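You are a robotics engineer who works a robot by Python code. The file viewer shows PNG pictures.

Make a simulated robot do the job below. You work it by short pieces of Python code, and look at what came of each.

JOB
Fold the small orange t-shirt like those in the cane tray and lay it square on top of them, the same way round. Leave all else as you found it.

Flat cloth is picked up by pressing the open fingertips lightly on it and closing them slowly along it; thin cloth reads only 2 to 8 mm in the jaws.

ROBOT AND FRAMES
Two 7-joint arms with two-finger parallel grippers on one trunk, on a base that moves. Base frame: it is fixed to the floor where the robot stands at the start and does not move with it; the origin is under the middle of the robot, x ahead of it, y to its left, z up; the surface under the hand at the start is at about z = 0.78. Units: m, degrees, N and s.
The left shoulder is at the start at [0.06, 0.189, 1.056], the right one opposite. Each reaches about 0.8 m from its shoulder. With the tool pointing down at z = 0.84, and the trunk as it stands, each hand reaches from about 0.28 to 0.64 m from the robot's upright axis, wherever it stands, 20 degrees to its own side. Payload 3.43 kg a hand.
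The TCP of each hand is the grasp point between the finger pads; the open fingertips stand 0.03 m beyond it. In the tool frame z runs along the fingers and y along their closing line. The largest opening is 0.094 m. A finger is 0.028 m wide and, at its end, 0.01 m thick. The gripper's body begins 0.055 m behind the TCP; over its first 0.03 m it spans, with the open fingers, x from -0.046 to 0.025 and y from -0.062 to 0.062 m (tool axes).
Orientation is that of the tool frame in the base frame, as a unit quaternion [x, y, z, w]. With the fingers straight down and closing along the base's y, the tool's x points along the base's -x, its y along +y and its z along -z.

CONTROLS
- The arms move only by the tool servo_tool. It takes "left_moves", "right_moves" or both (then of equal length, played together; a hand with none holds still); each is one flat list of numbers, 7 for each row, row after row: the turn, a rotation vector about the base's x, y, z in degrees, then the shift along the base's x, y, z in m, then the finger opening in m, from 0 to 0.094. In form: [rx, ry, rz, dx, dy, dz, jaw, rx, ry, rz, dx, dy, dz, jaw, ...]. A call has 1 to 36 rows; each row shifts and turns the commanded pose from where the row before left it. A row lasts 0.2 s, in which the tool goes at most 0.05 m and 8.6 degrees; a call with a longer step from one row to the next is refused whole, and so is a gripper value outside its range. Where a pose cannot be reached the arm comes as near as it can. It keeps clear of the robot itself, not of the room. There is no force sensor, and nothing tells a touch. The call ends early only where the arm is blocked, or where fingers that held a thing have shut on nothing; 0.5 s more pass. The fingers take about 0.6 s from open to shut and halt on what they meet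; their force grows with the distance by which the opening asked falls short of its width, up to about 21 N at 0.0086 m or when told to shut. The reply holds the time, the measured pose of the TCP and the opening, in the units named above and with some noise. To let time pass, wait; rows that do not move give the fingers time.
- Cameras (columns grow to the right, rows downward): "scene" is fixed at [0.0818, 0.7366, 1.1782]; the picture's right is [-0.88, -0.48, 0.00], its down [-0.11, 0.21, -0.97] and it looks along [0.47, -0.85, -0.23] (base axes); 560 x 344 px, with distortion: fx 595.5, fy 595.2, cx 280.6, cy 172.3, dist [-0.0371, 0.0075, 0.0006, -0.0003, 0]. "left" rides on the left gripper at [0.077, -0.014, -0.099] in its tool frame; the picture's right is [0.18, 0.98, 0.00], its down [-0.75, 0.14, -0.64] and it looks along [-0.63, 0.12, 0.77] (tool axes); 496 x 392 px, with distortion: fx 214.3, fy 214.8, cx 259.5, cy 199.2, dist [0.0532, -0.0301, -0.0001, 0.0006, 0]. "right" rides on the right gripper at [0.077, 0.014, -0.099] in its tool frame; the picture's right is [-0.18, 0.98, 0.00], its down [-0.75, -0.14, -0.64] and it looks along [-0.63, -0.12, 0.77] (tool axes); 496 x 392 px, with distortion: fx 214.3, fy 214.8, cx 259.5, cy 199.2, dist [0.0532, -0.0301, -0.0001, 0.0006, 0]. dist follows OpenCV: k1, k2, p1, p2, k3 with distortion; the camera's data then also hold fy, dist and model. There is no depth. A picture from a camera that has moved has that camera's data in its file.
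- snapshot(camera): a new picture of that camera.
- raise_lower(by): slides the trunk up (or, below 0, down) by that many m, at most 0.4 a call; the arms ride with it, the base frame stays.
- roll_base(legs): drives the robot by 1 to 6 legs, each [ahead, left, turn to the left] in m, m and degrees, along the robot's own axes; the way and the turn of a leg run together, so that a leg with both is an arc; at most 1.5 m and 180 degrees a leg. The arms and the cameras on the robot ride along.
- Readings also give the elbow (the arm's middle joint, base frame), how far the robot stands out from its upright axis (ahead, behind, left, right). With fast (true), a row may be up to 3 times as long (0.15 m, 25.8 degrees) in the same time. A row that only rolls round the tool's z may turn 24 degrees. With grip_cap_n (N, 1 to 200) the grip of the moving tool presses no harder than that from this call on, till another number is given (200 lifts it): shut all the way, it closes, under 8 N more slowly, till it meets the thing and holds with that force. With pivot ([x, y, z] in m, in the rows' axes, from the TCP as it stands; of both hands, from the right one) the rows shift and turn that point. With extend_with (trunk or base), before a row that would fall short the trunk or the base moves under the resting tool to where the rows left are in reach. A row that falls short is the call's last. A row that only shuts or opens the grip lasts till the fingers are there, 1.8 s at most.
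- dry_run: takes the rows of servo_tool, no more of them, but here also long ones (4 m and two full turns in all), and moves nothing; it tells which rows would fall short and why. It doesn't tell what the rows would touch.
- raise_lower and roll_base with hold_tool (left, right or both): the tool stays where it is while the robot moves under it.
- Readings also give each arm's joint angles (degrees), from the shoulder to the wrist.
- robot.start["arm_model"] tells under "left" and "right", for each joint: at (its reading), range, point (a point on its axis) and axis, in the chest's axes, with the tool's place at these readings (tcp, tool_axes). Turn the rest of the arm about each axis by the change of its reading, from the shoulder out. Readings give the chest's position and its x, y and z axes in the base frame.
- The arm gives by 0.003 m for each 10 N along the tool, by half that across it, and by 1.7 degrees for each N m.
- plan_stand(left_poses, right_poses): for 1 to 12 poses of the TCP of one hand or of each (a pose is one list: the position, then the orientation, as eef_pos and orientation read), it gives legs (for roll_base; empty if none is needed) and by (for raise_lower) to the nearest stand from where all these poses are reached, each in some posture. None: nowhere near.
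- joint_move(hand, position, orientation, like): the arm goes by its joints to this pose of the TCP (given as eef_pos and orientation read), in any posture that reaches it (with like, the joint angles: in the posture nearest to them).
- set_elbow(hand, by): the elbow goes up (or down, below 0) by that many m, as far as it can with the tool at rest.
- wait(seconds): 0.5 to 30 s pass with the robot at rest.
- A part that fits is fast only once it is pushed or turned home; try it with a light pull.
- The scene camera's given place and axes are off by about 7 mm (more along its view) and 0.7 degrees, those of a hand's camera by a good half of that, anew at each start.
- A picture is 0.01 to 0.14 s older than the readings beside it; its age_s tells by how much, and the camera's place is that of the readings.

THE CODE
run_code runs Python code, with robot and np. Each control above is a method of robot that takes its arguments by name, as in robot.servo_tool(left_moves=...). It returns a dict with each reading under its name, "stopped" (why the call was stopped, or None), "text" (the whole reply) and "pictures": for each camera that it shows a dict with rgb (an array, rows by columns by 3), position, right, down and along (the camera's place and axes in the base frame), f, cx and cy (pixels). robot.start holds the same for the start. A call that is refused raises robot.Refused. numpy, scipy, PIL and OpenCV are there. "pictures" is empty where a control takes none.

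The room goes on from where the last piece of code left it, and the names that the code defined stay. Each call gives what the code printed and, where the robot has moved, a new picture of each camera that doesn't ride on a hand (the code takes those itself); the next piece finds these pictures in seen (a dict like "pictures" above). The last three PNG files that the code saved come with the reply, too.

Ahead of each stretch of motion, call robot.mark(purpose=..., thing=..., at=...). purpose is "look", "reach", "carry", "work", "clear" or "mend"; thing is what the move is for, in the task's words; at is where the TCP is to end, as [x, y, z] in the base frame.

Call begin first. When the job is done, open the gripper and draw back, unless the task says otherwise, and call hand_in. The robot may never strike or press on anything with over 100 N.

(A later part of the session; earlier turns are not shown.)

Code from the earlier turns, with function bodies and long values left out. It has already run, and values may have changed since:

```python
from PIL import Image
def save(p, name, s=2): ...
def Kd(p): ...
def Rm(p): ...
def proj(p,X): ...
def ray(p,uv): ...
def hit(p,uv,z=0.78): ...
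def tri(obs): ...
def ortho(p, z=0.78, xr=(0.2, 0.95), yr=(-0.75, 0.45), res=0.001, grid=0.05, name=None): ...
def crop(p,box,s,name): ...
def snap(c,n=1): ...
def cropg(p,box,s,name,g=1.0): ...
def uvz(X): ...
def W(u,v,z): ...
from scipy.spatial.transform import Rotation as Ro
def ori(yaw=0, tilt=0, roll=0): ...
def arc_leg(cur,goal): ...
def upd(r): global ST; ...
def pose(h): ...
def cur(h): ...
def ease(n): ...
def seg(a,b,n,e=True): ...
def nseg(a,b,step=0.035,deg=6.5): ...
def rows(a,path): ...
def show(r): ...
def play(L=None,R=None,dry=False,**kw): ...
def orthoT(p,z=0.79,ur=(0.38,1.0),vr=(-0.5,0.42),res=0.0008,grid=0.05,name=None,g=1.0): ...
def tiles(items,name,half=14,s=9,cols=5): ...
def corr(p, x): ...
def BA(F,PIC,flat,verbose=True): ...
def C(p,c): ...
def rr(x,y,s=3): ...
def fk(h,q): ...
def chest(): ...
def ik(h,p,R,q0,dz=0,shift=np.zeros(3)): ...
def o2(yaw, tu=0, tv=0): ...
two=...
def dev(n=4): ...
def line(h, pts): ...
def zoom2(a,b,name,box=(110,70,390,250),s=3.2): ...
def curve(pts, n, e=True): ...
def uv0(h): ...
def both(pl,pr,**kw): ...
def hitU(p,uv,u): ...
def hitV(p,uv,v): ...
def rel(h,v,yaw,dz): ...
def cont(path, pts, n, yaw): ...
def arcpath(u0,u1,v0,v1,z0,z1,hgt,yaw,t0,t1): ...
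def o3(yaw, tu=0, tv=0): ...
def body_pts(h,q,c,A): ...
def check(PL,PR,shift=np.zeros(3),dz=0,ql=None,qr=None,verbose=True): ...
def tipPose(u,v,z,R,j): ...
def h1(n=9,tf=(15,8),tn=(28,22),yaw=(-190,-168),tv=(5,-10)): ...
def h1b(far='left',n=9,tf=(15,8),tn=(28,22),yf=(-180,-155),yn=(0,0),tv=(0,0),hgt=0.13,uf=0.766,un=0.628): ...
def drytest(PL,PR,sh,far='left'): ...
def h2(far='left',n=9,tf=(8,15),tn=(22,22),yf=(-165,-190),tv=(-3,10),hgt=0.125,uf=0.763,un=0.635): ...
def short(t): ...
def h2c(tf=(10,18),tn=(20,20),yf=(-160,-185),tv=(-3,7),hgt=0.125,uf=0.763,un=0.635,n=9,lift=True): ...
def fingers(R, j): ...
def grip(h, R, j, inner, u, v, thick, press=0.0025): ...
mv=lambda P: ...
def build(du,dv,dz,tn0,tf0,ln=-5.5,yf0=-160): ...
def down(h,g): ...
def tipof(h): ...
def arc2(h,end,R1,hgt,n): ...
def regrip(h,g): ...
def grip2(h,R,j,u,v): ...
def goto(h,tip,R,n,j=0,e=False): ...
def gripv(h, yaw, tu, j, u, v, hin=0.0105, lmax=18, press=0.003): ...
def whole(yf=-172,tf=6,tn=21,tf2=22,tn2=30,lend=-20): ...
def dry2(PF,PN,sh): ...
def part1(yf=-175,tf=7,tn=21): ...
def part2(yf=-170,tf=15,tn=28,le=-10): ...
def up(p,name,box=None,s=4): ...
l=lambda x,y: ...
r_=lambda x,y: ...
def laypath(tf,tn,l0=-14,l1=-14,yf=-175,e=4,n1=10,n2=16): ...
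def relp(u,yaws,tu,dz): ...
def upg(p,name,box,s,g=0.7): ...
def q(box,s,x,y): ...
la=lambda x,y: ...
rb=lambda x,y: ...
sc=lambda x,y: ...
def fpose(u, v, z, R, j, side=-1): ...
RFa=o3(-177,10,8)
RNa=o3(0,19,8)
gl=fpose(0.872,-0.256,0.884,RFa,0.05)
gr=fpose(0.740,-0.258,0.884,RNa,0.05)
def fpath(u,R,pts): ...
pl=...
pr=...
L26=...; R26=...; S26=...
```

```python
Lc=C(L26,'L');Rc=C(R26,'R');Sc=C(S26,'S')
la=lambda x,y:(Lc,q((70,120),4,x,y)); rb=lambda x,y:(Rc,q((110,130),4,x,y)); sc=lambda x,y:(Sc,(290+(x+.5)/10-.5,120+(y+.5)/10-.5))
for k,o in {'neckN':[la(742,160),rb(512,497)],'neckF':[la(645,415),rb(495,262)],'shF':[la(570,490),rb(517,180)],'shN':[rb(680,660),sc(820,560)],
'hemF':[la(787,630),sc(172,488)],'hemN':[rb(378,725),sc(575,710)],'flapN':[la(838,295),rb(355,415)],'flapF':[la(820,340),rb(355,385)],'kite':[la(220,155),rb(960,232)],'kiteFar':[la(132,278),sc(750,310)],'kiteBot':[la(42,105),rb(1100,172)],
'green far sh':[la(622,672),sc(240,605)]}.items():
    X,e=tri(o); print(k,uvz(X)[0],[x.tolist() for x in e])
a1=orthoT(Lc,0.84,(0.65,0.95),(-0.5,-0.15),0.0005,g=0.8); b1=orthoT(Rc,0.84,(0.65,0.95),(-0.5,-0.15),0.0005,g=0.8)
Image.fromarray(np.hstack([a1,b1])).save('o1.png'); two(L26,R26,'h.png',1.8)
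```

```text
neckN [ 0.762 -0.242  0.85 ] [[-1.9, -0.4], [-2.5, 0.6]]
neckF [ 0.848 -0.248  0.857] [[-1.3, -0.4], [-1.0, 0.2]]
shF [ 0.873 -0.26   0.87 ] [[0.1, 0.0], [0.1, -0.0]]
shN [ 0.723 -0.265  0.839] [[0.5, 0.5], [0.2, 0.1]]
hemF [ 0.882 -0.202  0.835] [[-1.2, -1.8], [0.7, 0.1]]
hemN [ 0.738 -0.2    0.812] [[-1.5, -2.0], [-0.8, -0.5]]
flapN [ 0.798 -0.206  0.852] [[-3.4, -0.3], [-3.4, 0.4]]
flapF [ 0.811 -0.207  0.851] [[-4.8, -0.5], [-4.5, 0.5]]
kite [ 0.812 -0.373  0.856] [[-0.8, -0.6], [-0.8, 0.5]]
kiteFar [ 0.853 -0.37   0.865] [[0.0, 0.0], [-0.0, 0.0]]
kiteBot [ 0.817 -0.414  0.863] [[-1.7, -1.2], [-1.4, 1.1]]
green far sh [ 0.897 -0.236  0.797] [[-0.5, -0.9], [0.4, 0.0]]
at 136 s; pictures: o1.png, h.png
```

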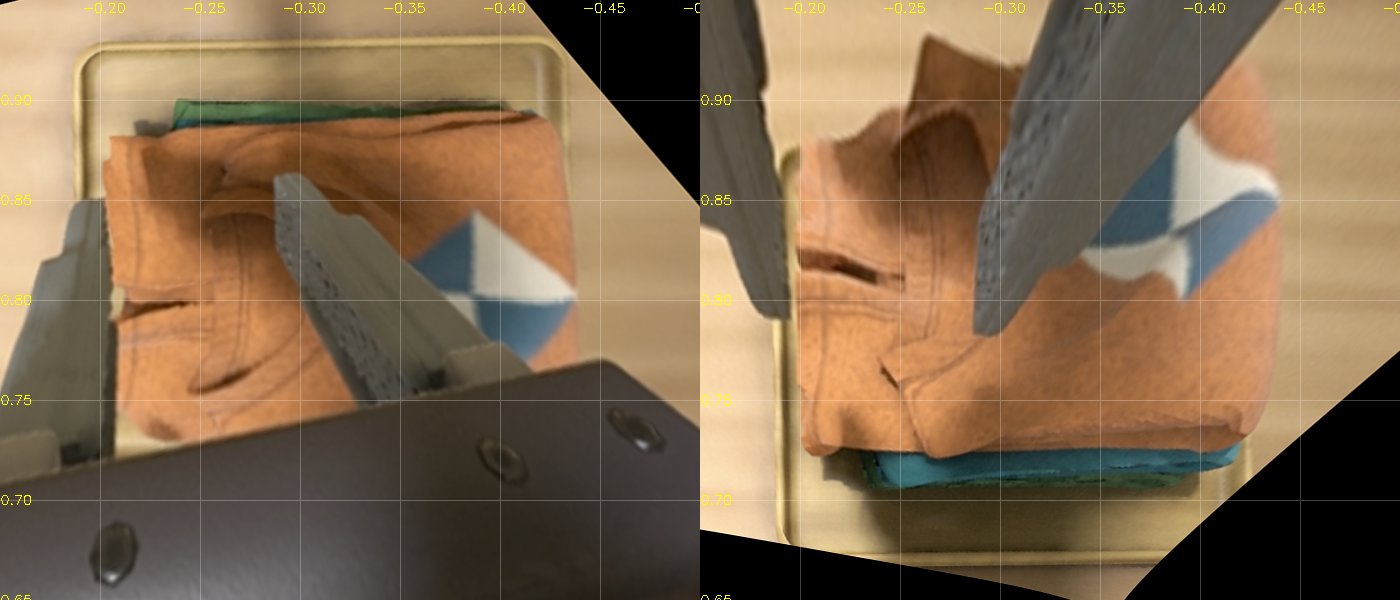

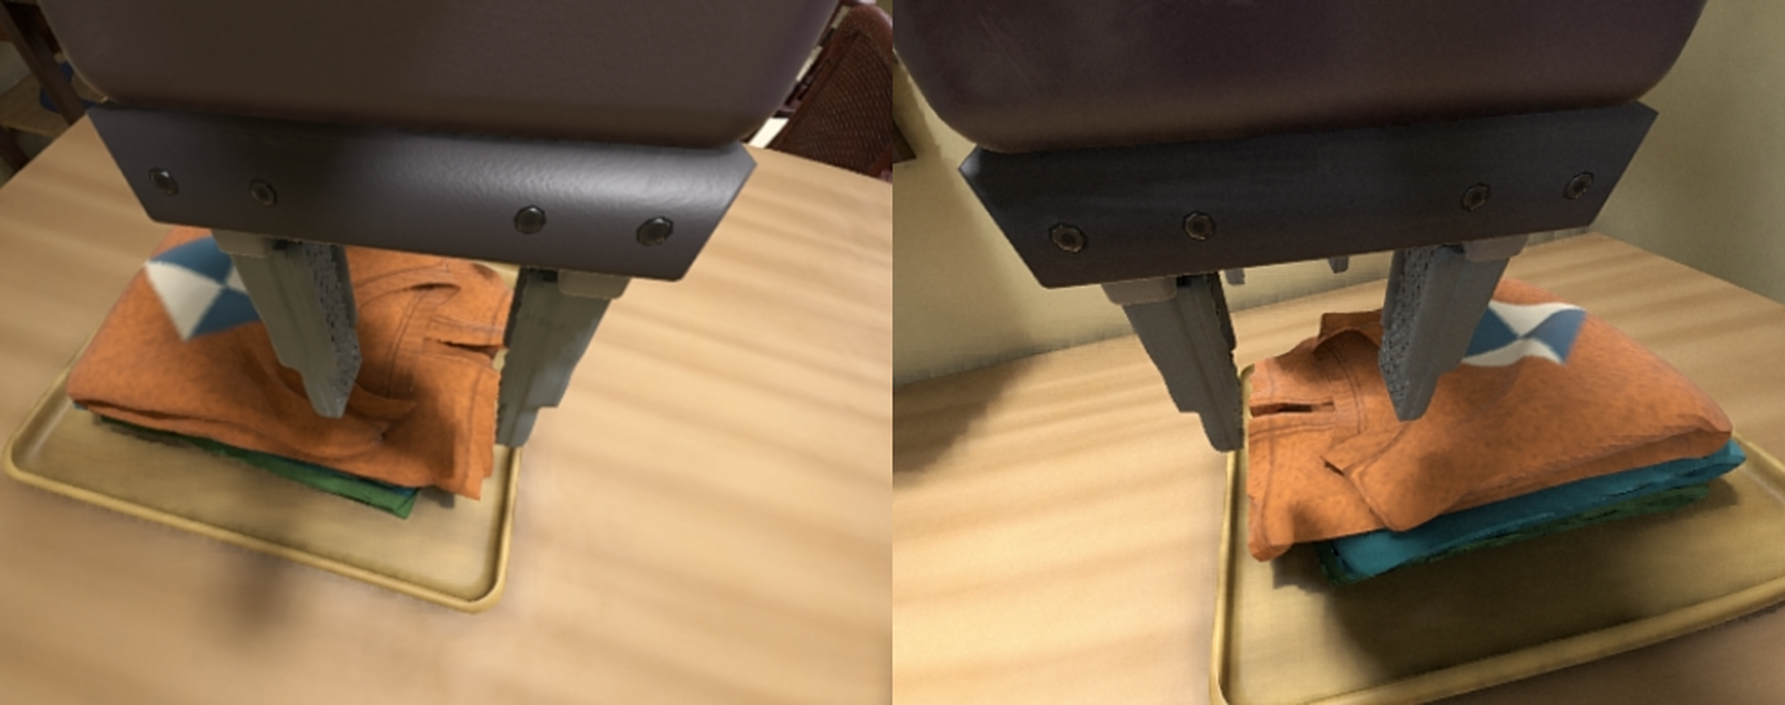

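```python
RFb=o3(-175,10,0); RNb=o3(0,21,0)
pts=[(-0.300,0.892,0.045),(-0.322,0.880,0.04),(-0.332,0.866,0.036),(-0.334,0.853,0.036),(-0.333,0.844,0.036),(-0.329,0.840,0.036),(-0.322,0.839,0.036),(-0.315,0.839,0.036),(-0.308,0.839,0.036),(-0.302,0.839,0.036)]
R0l,R0r=cur('left')[1],cur('right')[1]
def blend(R0_,R1,s): return Ro.from_rotvec((R1*R0_.inv()).as_rotvec()*min(1,s))*R0_
pl=[fpose(0.864,v,z+0.001,blend(R0l,RFb,(i+1)/3),j) for i,(v,z,j) in enumerate(pts)]
pr=[fpose(0.750,v,z,blend(R0r,RNb,(i+1)/3),j) for i,(v,z,j) in enumerate(pts)]
robot.mark(purpose='mend',thing='top layer of the folded orange t-shirt: smooth it over the hem',at=list(pl[-1][0]))
if both(pl,pr):
    dev(1)
    L27=snap('left',3);R27=snap('right',3);S27=snap('scene',4)
    two(L27,R27,'h.png',1.8); cropg(S27,(290,120,430,210),10,'s.png',0.7)
    a1=orthoT(C(L27,'L'),0.84,(0.65,0.95),(-0.5,-0.15),0.0005,g=0.8); b1=orthoT(C(R27,'R'),0.84,(0.65,0.95),(-0.5,-0.15),0.0005,g=0.8)
    Image.fromarray(np.hstack([a1,b1])).save('o1.png')
```

```text
left [ 0.8565 -0.2839  0.869 ] zaxis [ 0.177  0.    -0.984] open 0.0357 q [-23.8, 72.5, 5.7, 60.8, -7.8, 31.8, -145.1]
right [ 0.7392 -0.2842  0.868 ] zaxis [ 0.355 -0.004 -0.935] open 0.0357 q [-28.0, 24.7, 74.3, 56.4, -58.8, 11.7, 84.4]
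t 138.8 stopped None chest z 1.2064
dev mm (u,v,z,sd) {'left': array([-0.9,  1.8,  1. ,  0. ]), 'right': array([-0.9, -0.5,  2.5,  0. ])}
at 141 s; pictures: scene, h.png, s.png, o1.png
```

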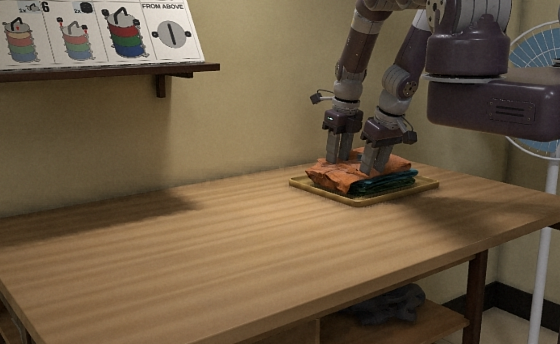

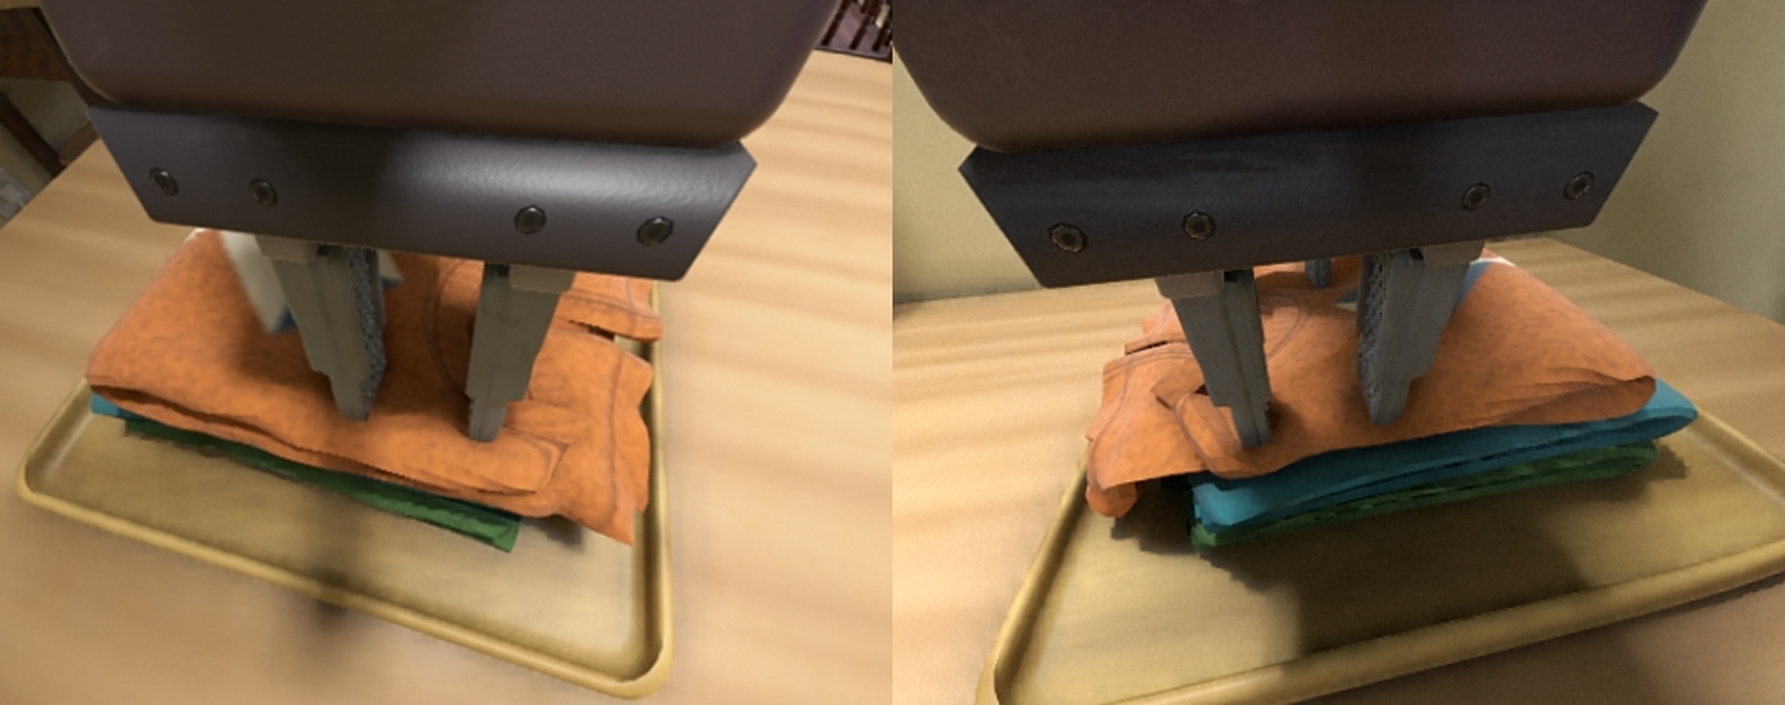

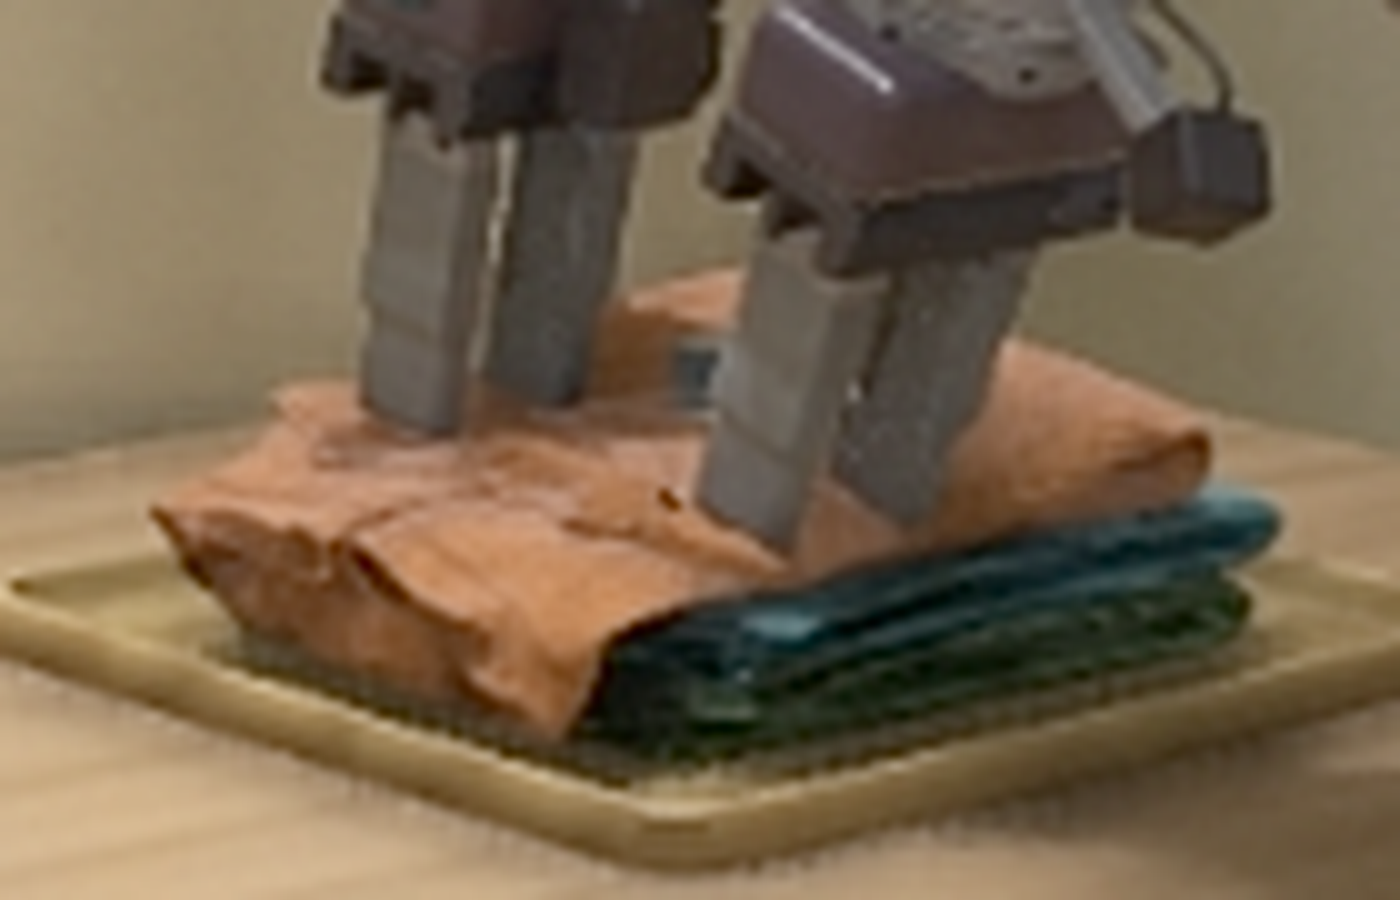

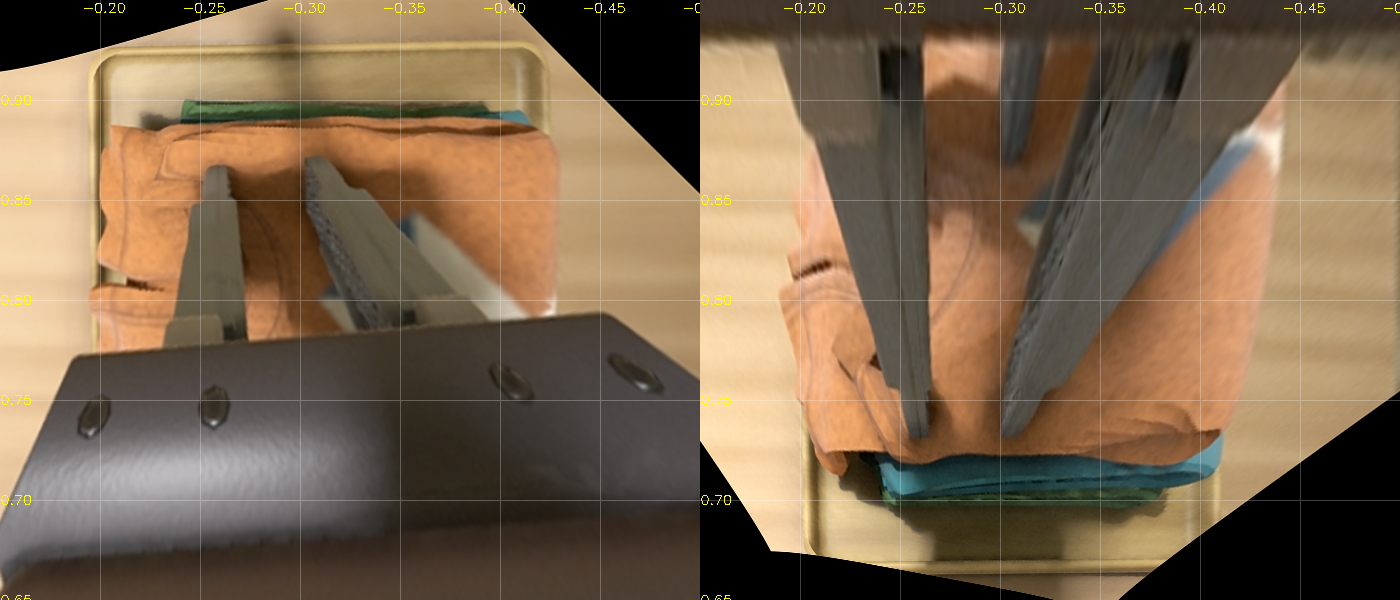

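```python
pts=[(-0.302,0.844),(-0.297,0.8445),(-0.291,0.8445),(-0.286,0.8445)]
pl=[fpose(0.864,v,z+0.001,RFb,0.036) for v,z in pts]; pr=[fpose(0.750,v,z,RNb,0.036) for v,z in pts]
if both(pl,pr):
    L28=snap('left',3);R28=snap('right',3);S28=snap('scene',4)
    two(L28,R28,'h.png',1.8); cropg(S28,(290,120,430,210),10,'s.png',0.7)
    a1=orthoT(C(L28,'L'),0.84,(0.65,0.95),(-0.5,-0.15),0.0005,g=0.8); b1=orthoT(C(R28,'R'),0.84,(0.65,0.95),(-0.5,-0.15),0.0005,g=0.8)
    Image.fromarray(np.hstack([a1,b1])).save('o1.png')
```

```text
left [ 0.8573 -0.2679  0.8749] zaxis [ 0.177  0.    -0.984] open 0.0355 q [-22.2, 70.0, 6.7, 63.5, -7.6, 30.4, -146.7]
right [ 0.7399 -0.267   0.8723] zaxis [ 0.354  0.    -0.935] open 0.0359 q [-30.1, 26.1, 71.2, 57.5, -56.1, 12.5, 83.7]
t 141.6 stopped None chest z 1.2065
at 146 s; pictures: scene, h.png, s.png, o1.png
```

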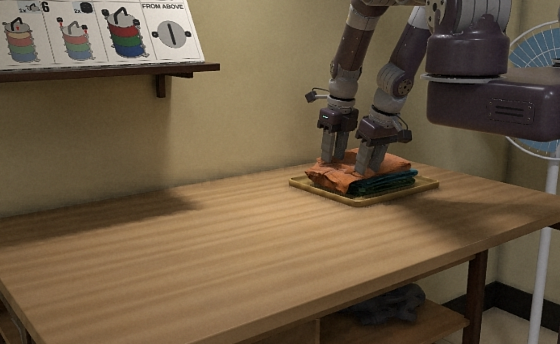

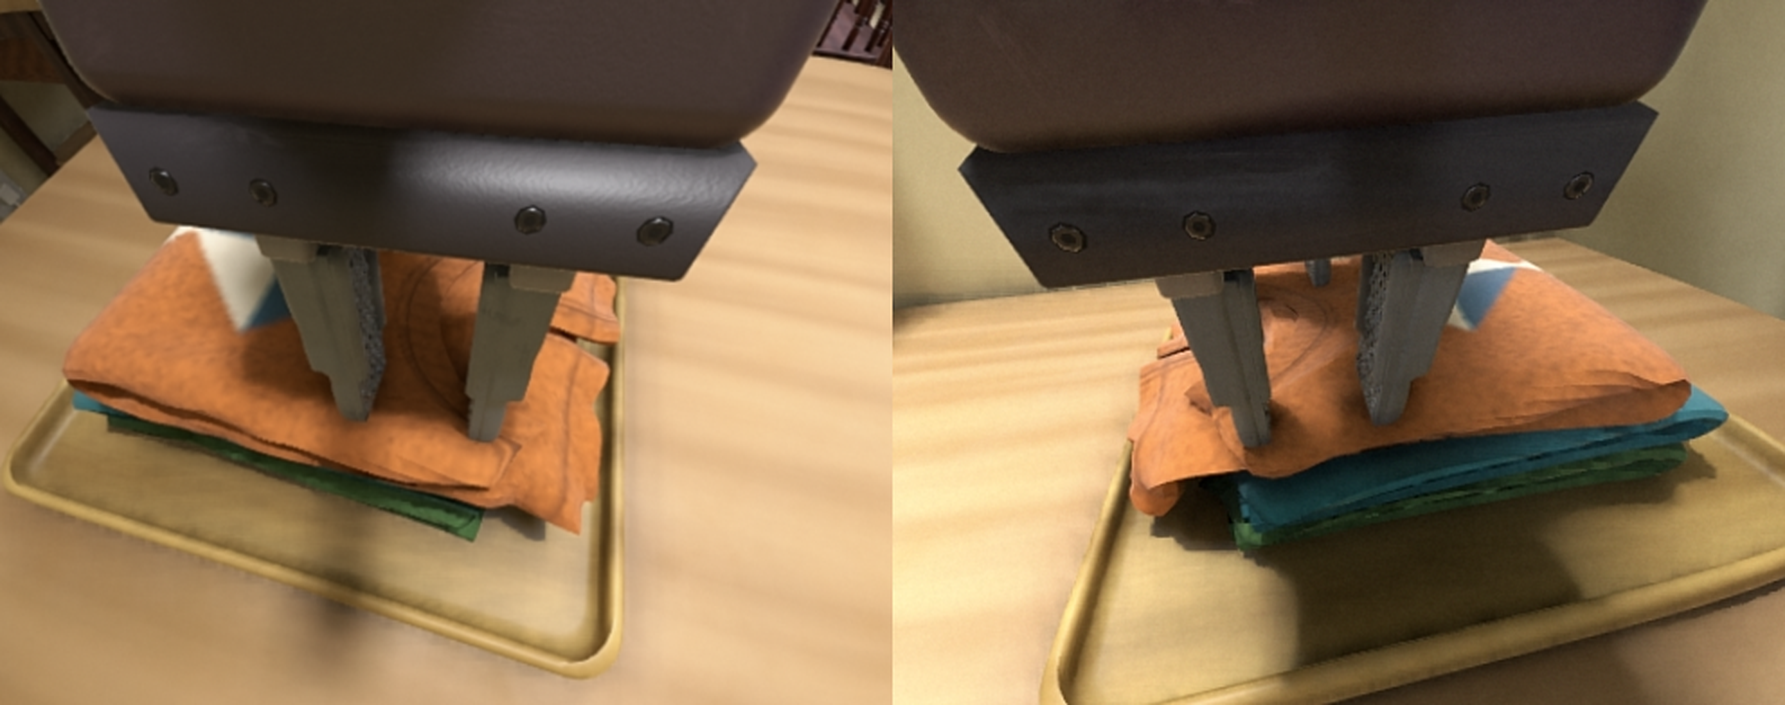

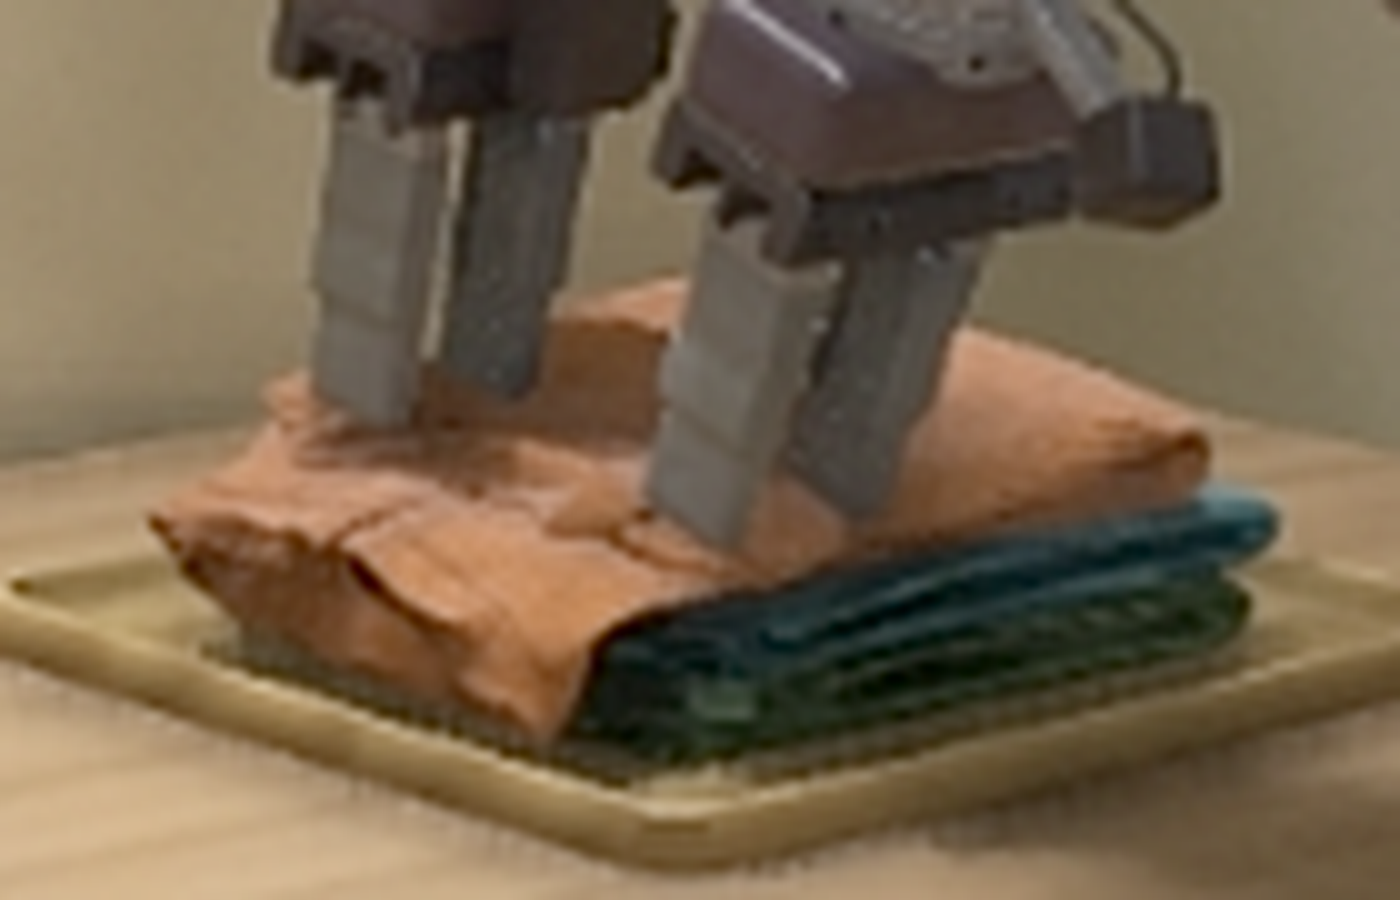

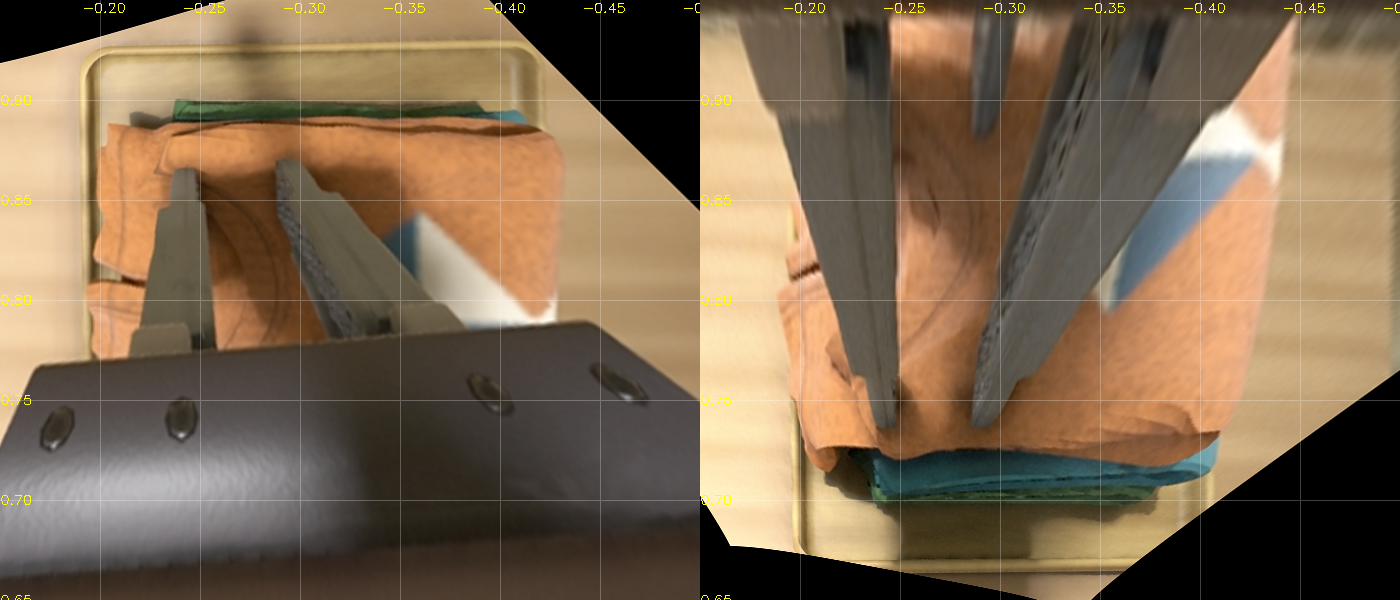

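```python
RV=o3(0,4,8)
gr=fpose(0.808,-0.378,0.895,RV,0.052,side=1)
a_l=cur('left'); a_r=cur('right')
ul=(a_l[0]+np.array([0,0,0.035]),a_l[1],0.04); ur=(a_r[0]+np.array([0,0,0.04]),a_r[1],0.04)
hl=(W(0.858,-0.215,0.955),o3(-172,10,0),0.05)
pl=seg(a_l,ul,2,False)+seg(ul,hl,8); pr=seg(a_r,ur,2,False)
c=curve([uvz(ur[0])[0],(0.755,-0.34,0.928),(0.785,-0.39,0.928),uvz(gr[0])[0]],8)
pr+=[(W(*x),s_[1],s_[2]) for x,s_ in zip(c,seg(ur,gr,8))]; pr[-1]=gr
robot.mark(purpose='mend',thing='folded orange t-shirt: draw it back by the fold',at=list(gr[0]-np.array([0,0,0.05])))
if both(pl,pr):
    L29=snap('left',3);R29=snap('right',3);S29=snap('scene',4)
    two(L29,R29,'h.png',1.8); cropg(S29,(290,120,430,210),10,'s.png',0.7)
    a1=orthoT(C(L29,'L'),0.845,(0.65,0.95),(-0.5,-0.15),0.0005,g=0.8); b1=orthoT(C(R29,'R'),0.845,(0.65,0.95),(-0.5,-0.15),0.0005,g=0.8)
    Image.fromarray(np.hstack([a1,b1])).save('o1.png')
```

```text
left [ 0.858  -0.2146  0.9552] zaxis [ 0.174  0.002 -0.985] open 0.0496 q [-16.5, 58.6, 0.5, 79.4, -5.5, 31.9, -151.5]
right [ 0.8065 -0.4071  0.9203] zaxis [ 0.069  0.135 -0.988] open 0.0528 q [-2.3, 40.8, 34.3, 71.5, 15.5, 29.9, -11.1]
t 150.0 stopped None chest z 1.203
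at 150 s; pictures: scene, h.png, s.png, o1.png
```

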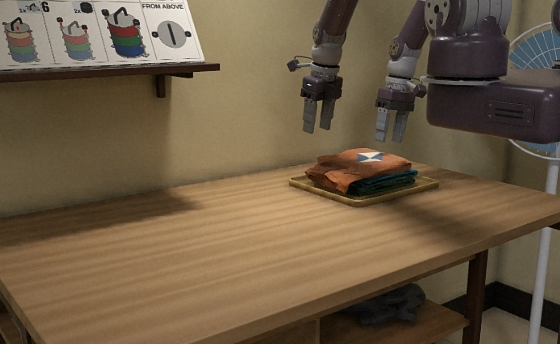

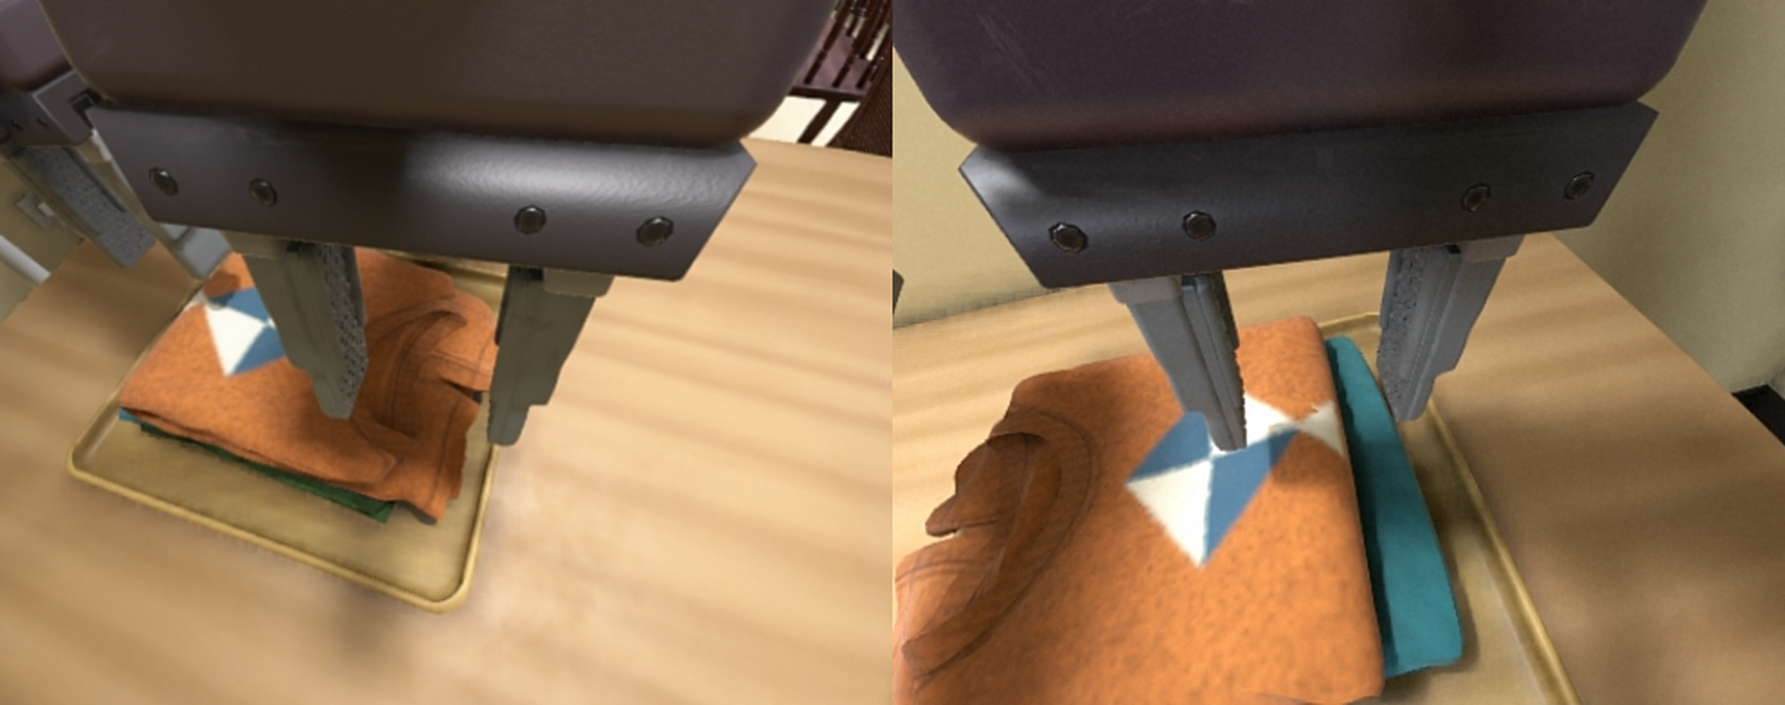

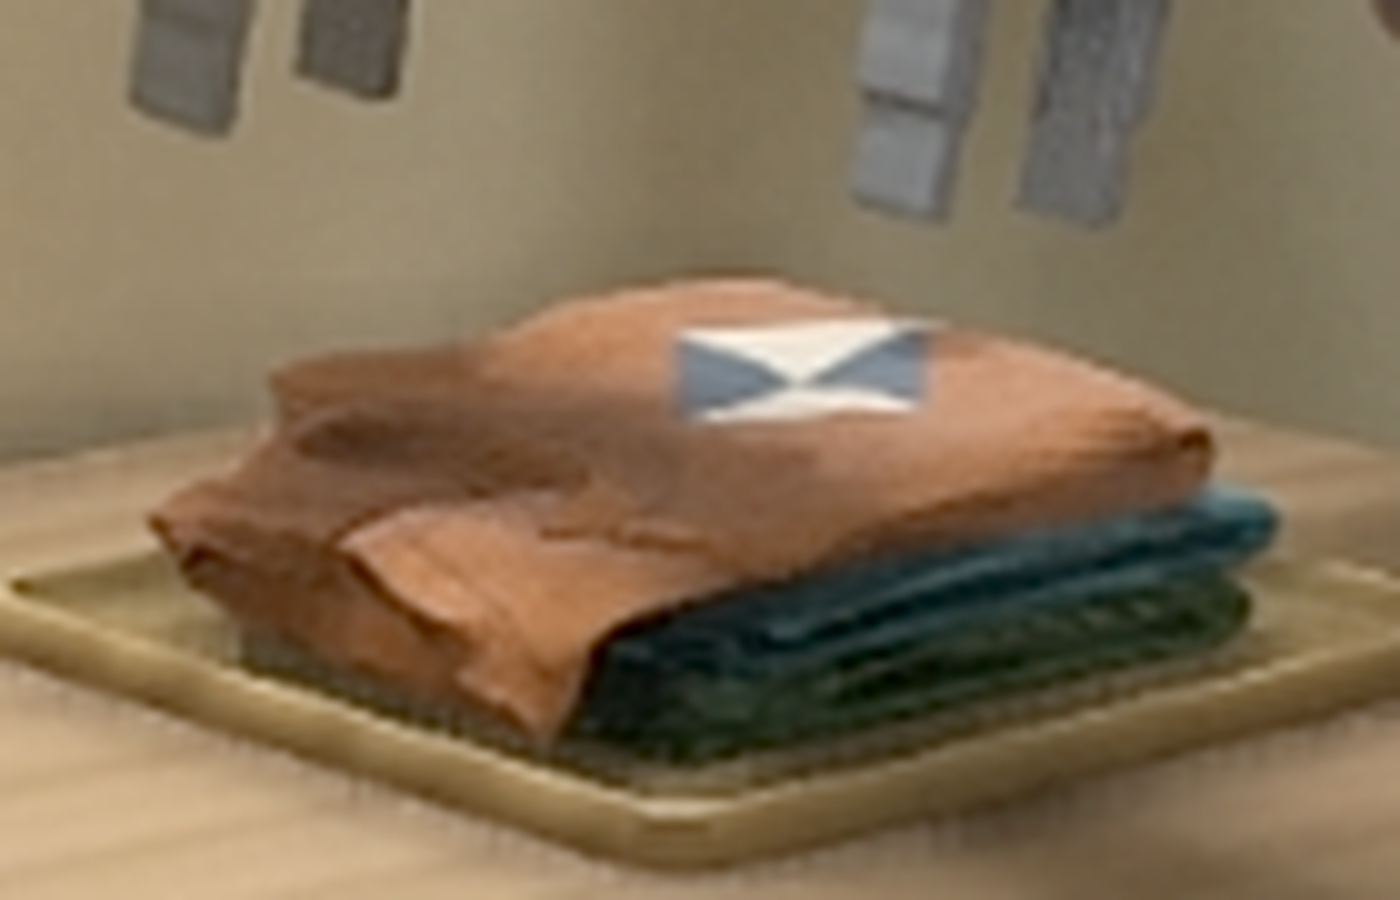

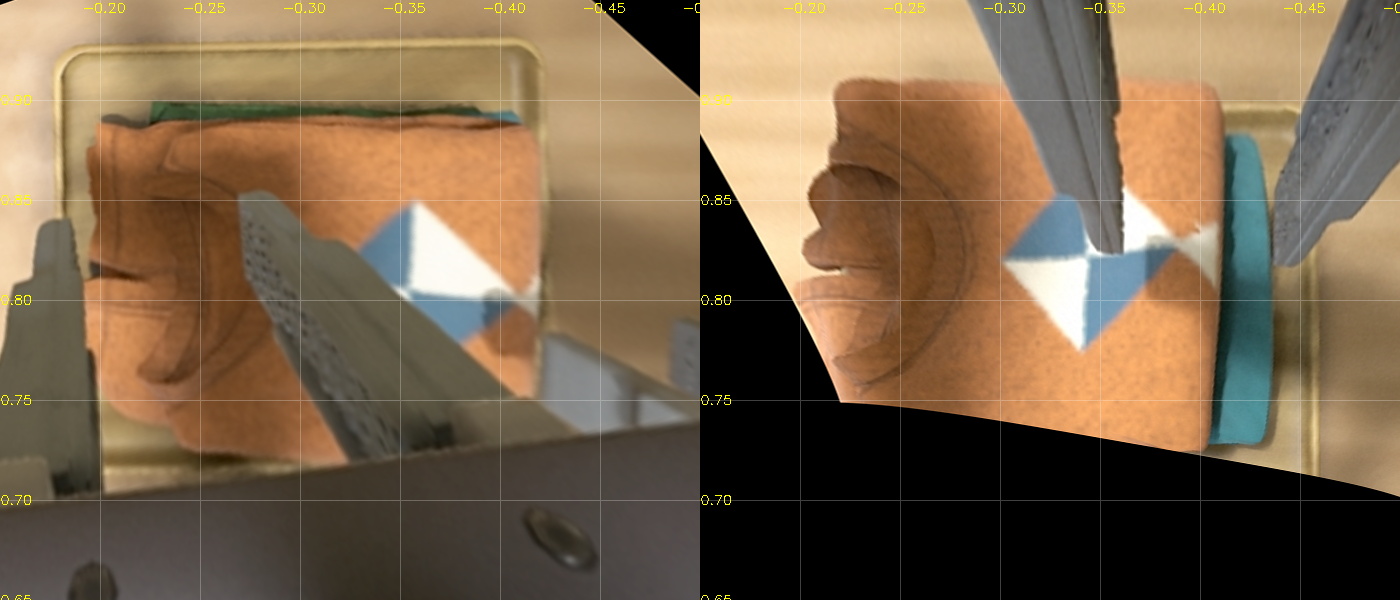

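```python
def pinchpose(j,dz=0): 
    p,R,_=fpose(0.808,-0.373,0.8445+dz,RV,max(j,0.012),side=1); return (p,R,j)
pr=seg(cur('right'),pinchpose(0.05),4)
pr+=[pinchpose(j,d) for j,d in [(0.044,-0.001),(0.038,-0.002),(0.032,-0.003),(0.026,-0.004),(0.020,-0.004),(0.014,-0.004),(0.0,-0.004),(0.0,-0.004)]]
d=robot.dry_run(right_moves=rows(cur('right'),pr)); print(d['text'])
if 'every row' in d['text']:
    play(None,pr,grip_cap_n=8)
    L30=snap('left',3);R30=snap('right',3);S30=snap('scene',4)
    two(L30,R30,'h.png',1.8); cropg(S30,(290,120,430,210),10,'s.png',0.7)
```

```text
every row is in reach
left [ 0.8579 -0.2147  0.9551] zaxis [ 0.174  0.002 -0.985] open 0.0496 q [-16.5, 58.7, 0.5, 79.3, -5.5, 32.0, -151.5]
right [ 0.8072 -0.3826  0.8699] zaxis [ 0.067  0.137 -0.988] open 0.0122 q [-5.4, 49.2, 34.5, 66.2, 16.9, 26.4, -9.6]
t 153.9 stopped None chest z 1.203
at 154 s; pictures: scene, h.png, s.png
```

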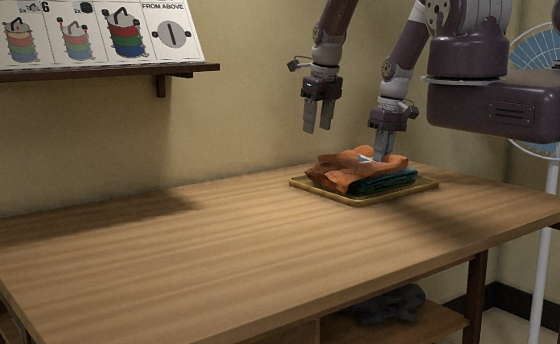

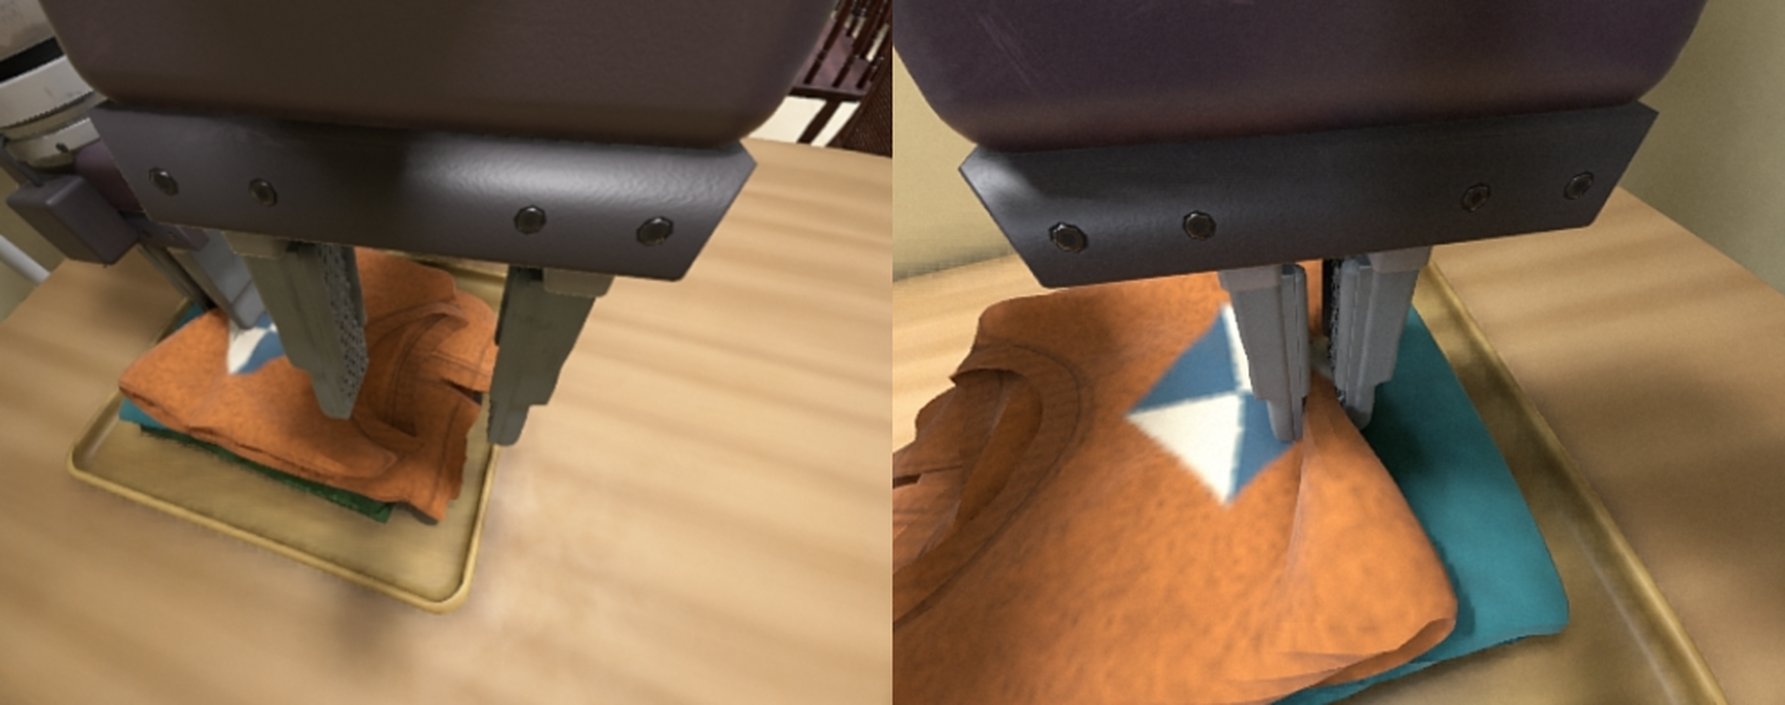

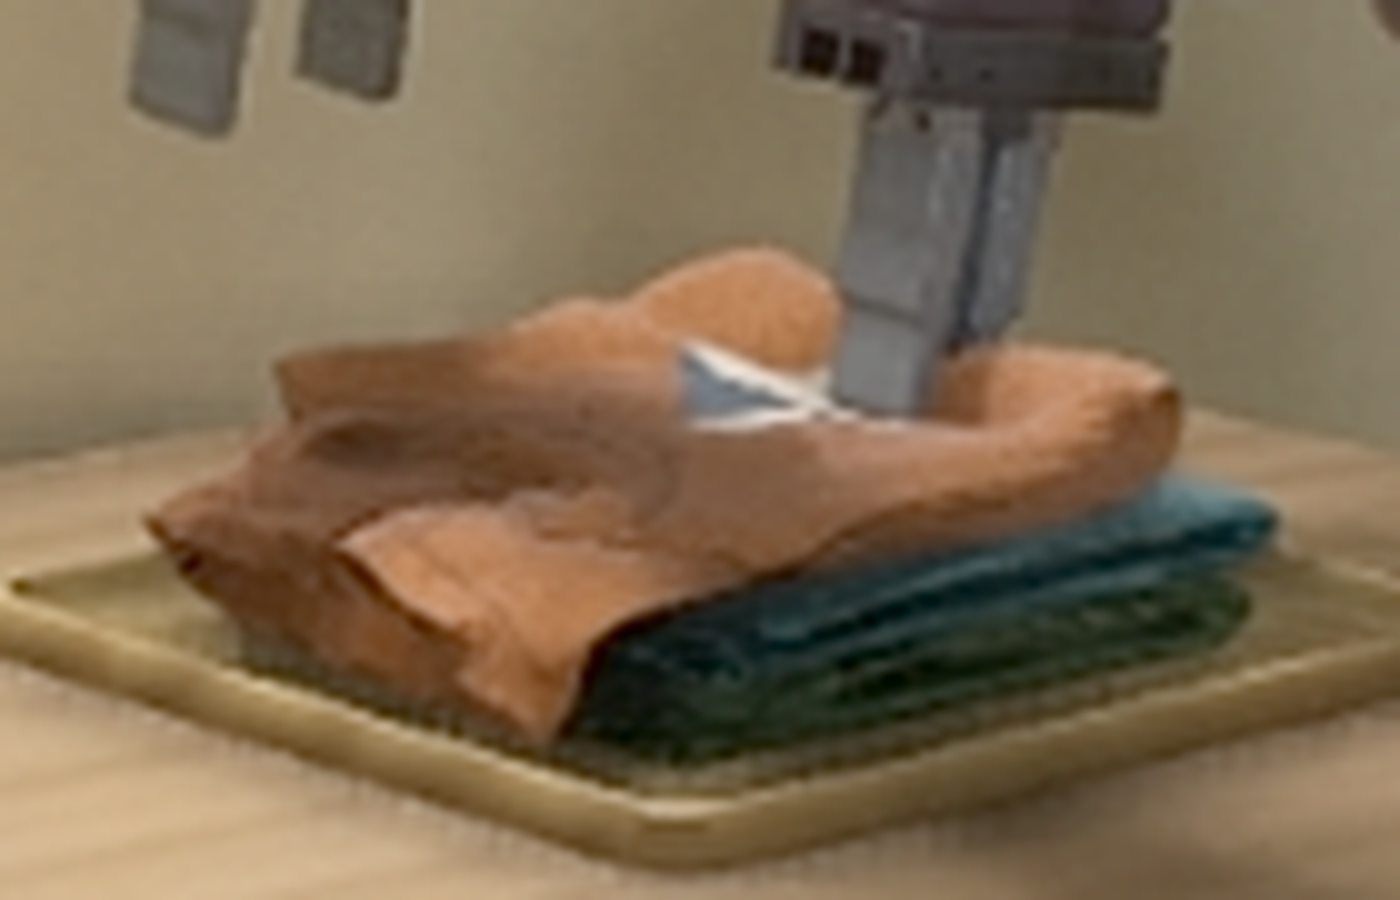

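```python
p0,R_,_=cur('right')
c=curve([(0,0,0),(0,-0.004,0.012),(0,-0.018,0.021),(0,-0.036,0.018),(0,-0.047,0.008)],10)
pr=[(p0+W(*x),blend(R_,o3(0,4,12),(i+1)/10),0.0) for i,x in enumerate(c)]
if both(None,pr):
    L31=snap('left',3);R31=snap('right',3);S31=snap('scene',4)
    two(L31,R31,'h.png',1.8); cropg(S31,(290,120,430,210),10,'s.png',0.7)
    a1=orthoT(C(L31,'L'),0.84,(0.65,0.95),(-0.5,-0.15),0.0005,g=0.8); b1=orthoT(C(R31,'R'),0.84,(0.65,0.95),(-0.5,-0.15),0.0005,g=0.8)
    Image.fromarray(np.hstack([a1,b1])).save('o1.png')
```

```text
left [ 0.8581 -0.2149  0.9551] zaxis [ 0.174  0.002 -0.985] open 0.0496 q [-16.5, 58.6, 0.5, 79.4, -5.5, 31.9, -151.5]
right [ 0.8064 -0.4291  0.8763] zaxis [ 0.072  0.201 -0.977] open 0.011 q [2.3, 46.9, 36.9, 66.0, 25.0, 28.7, -24.5]
t 156.3 stopped None chest z 1.203
at 156 s; pictures: scene, h.png, s.png, o1.png
```

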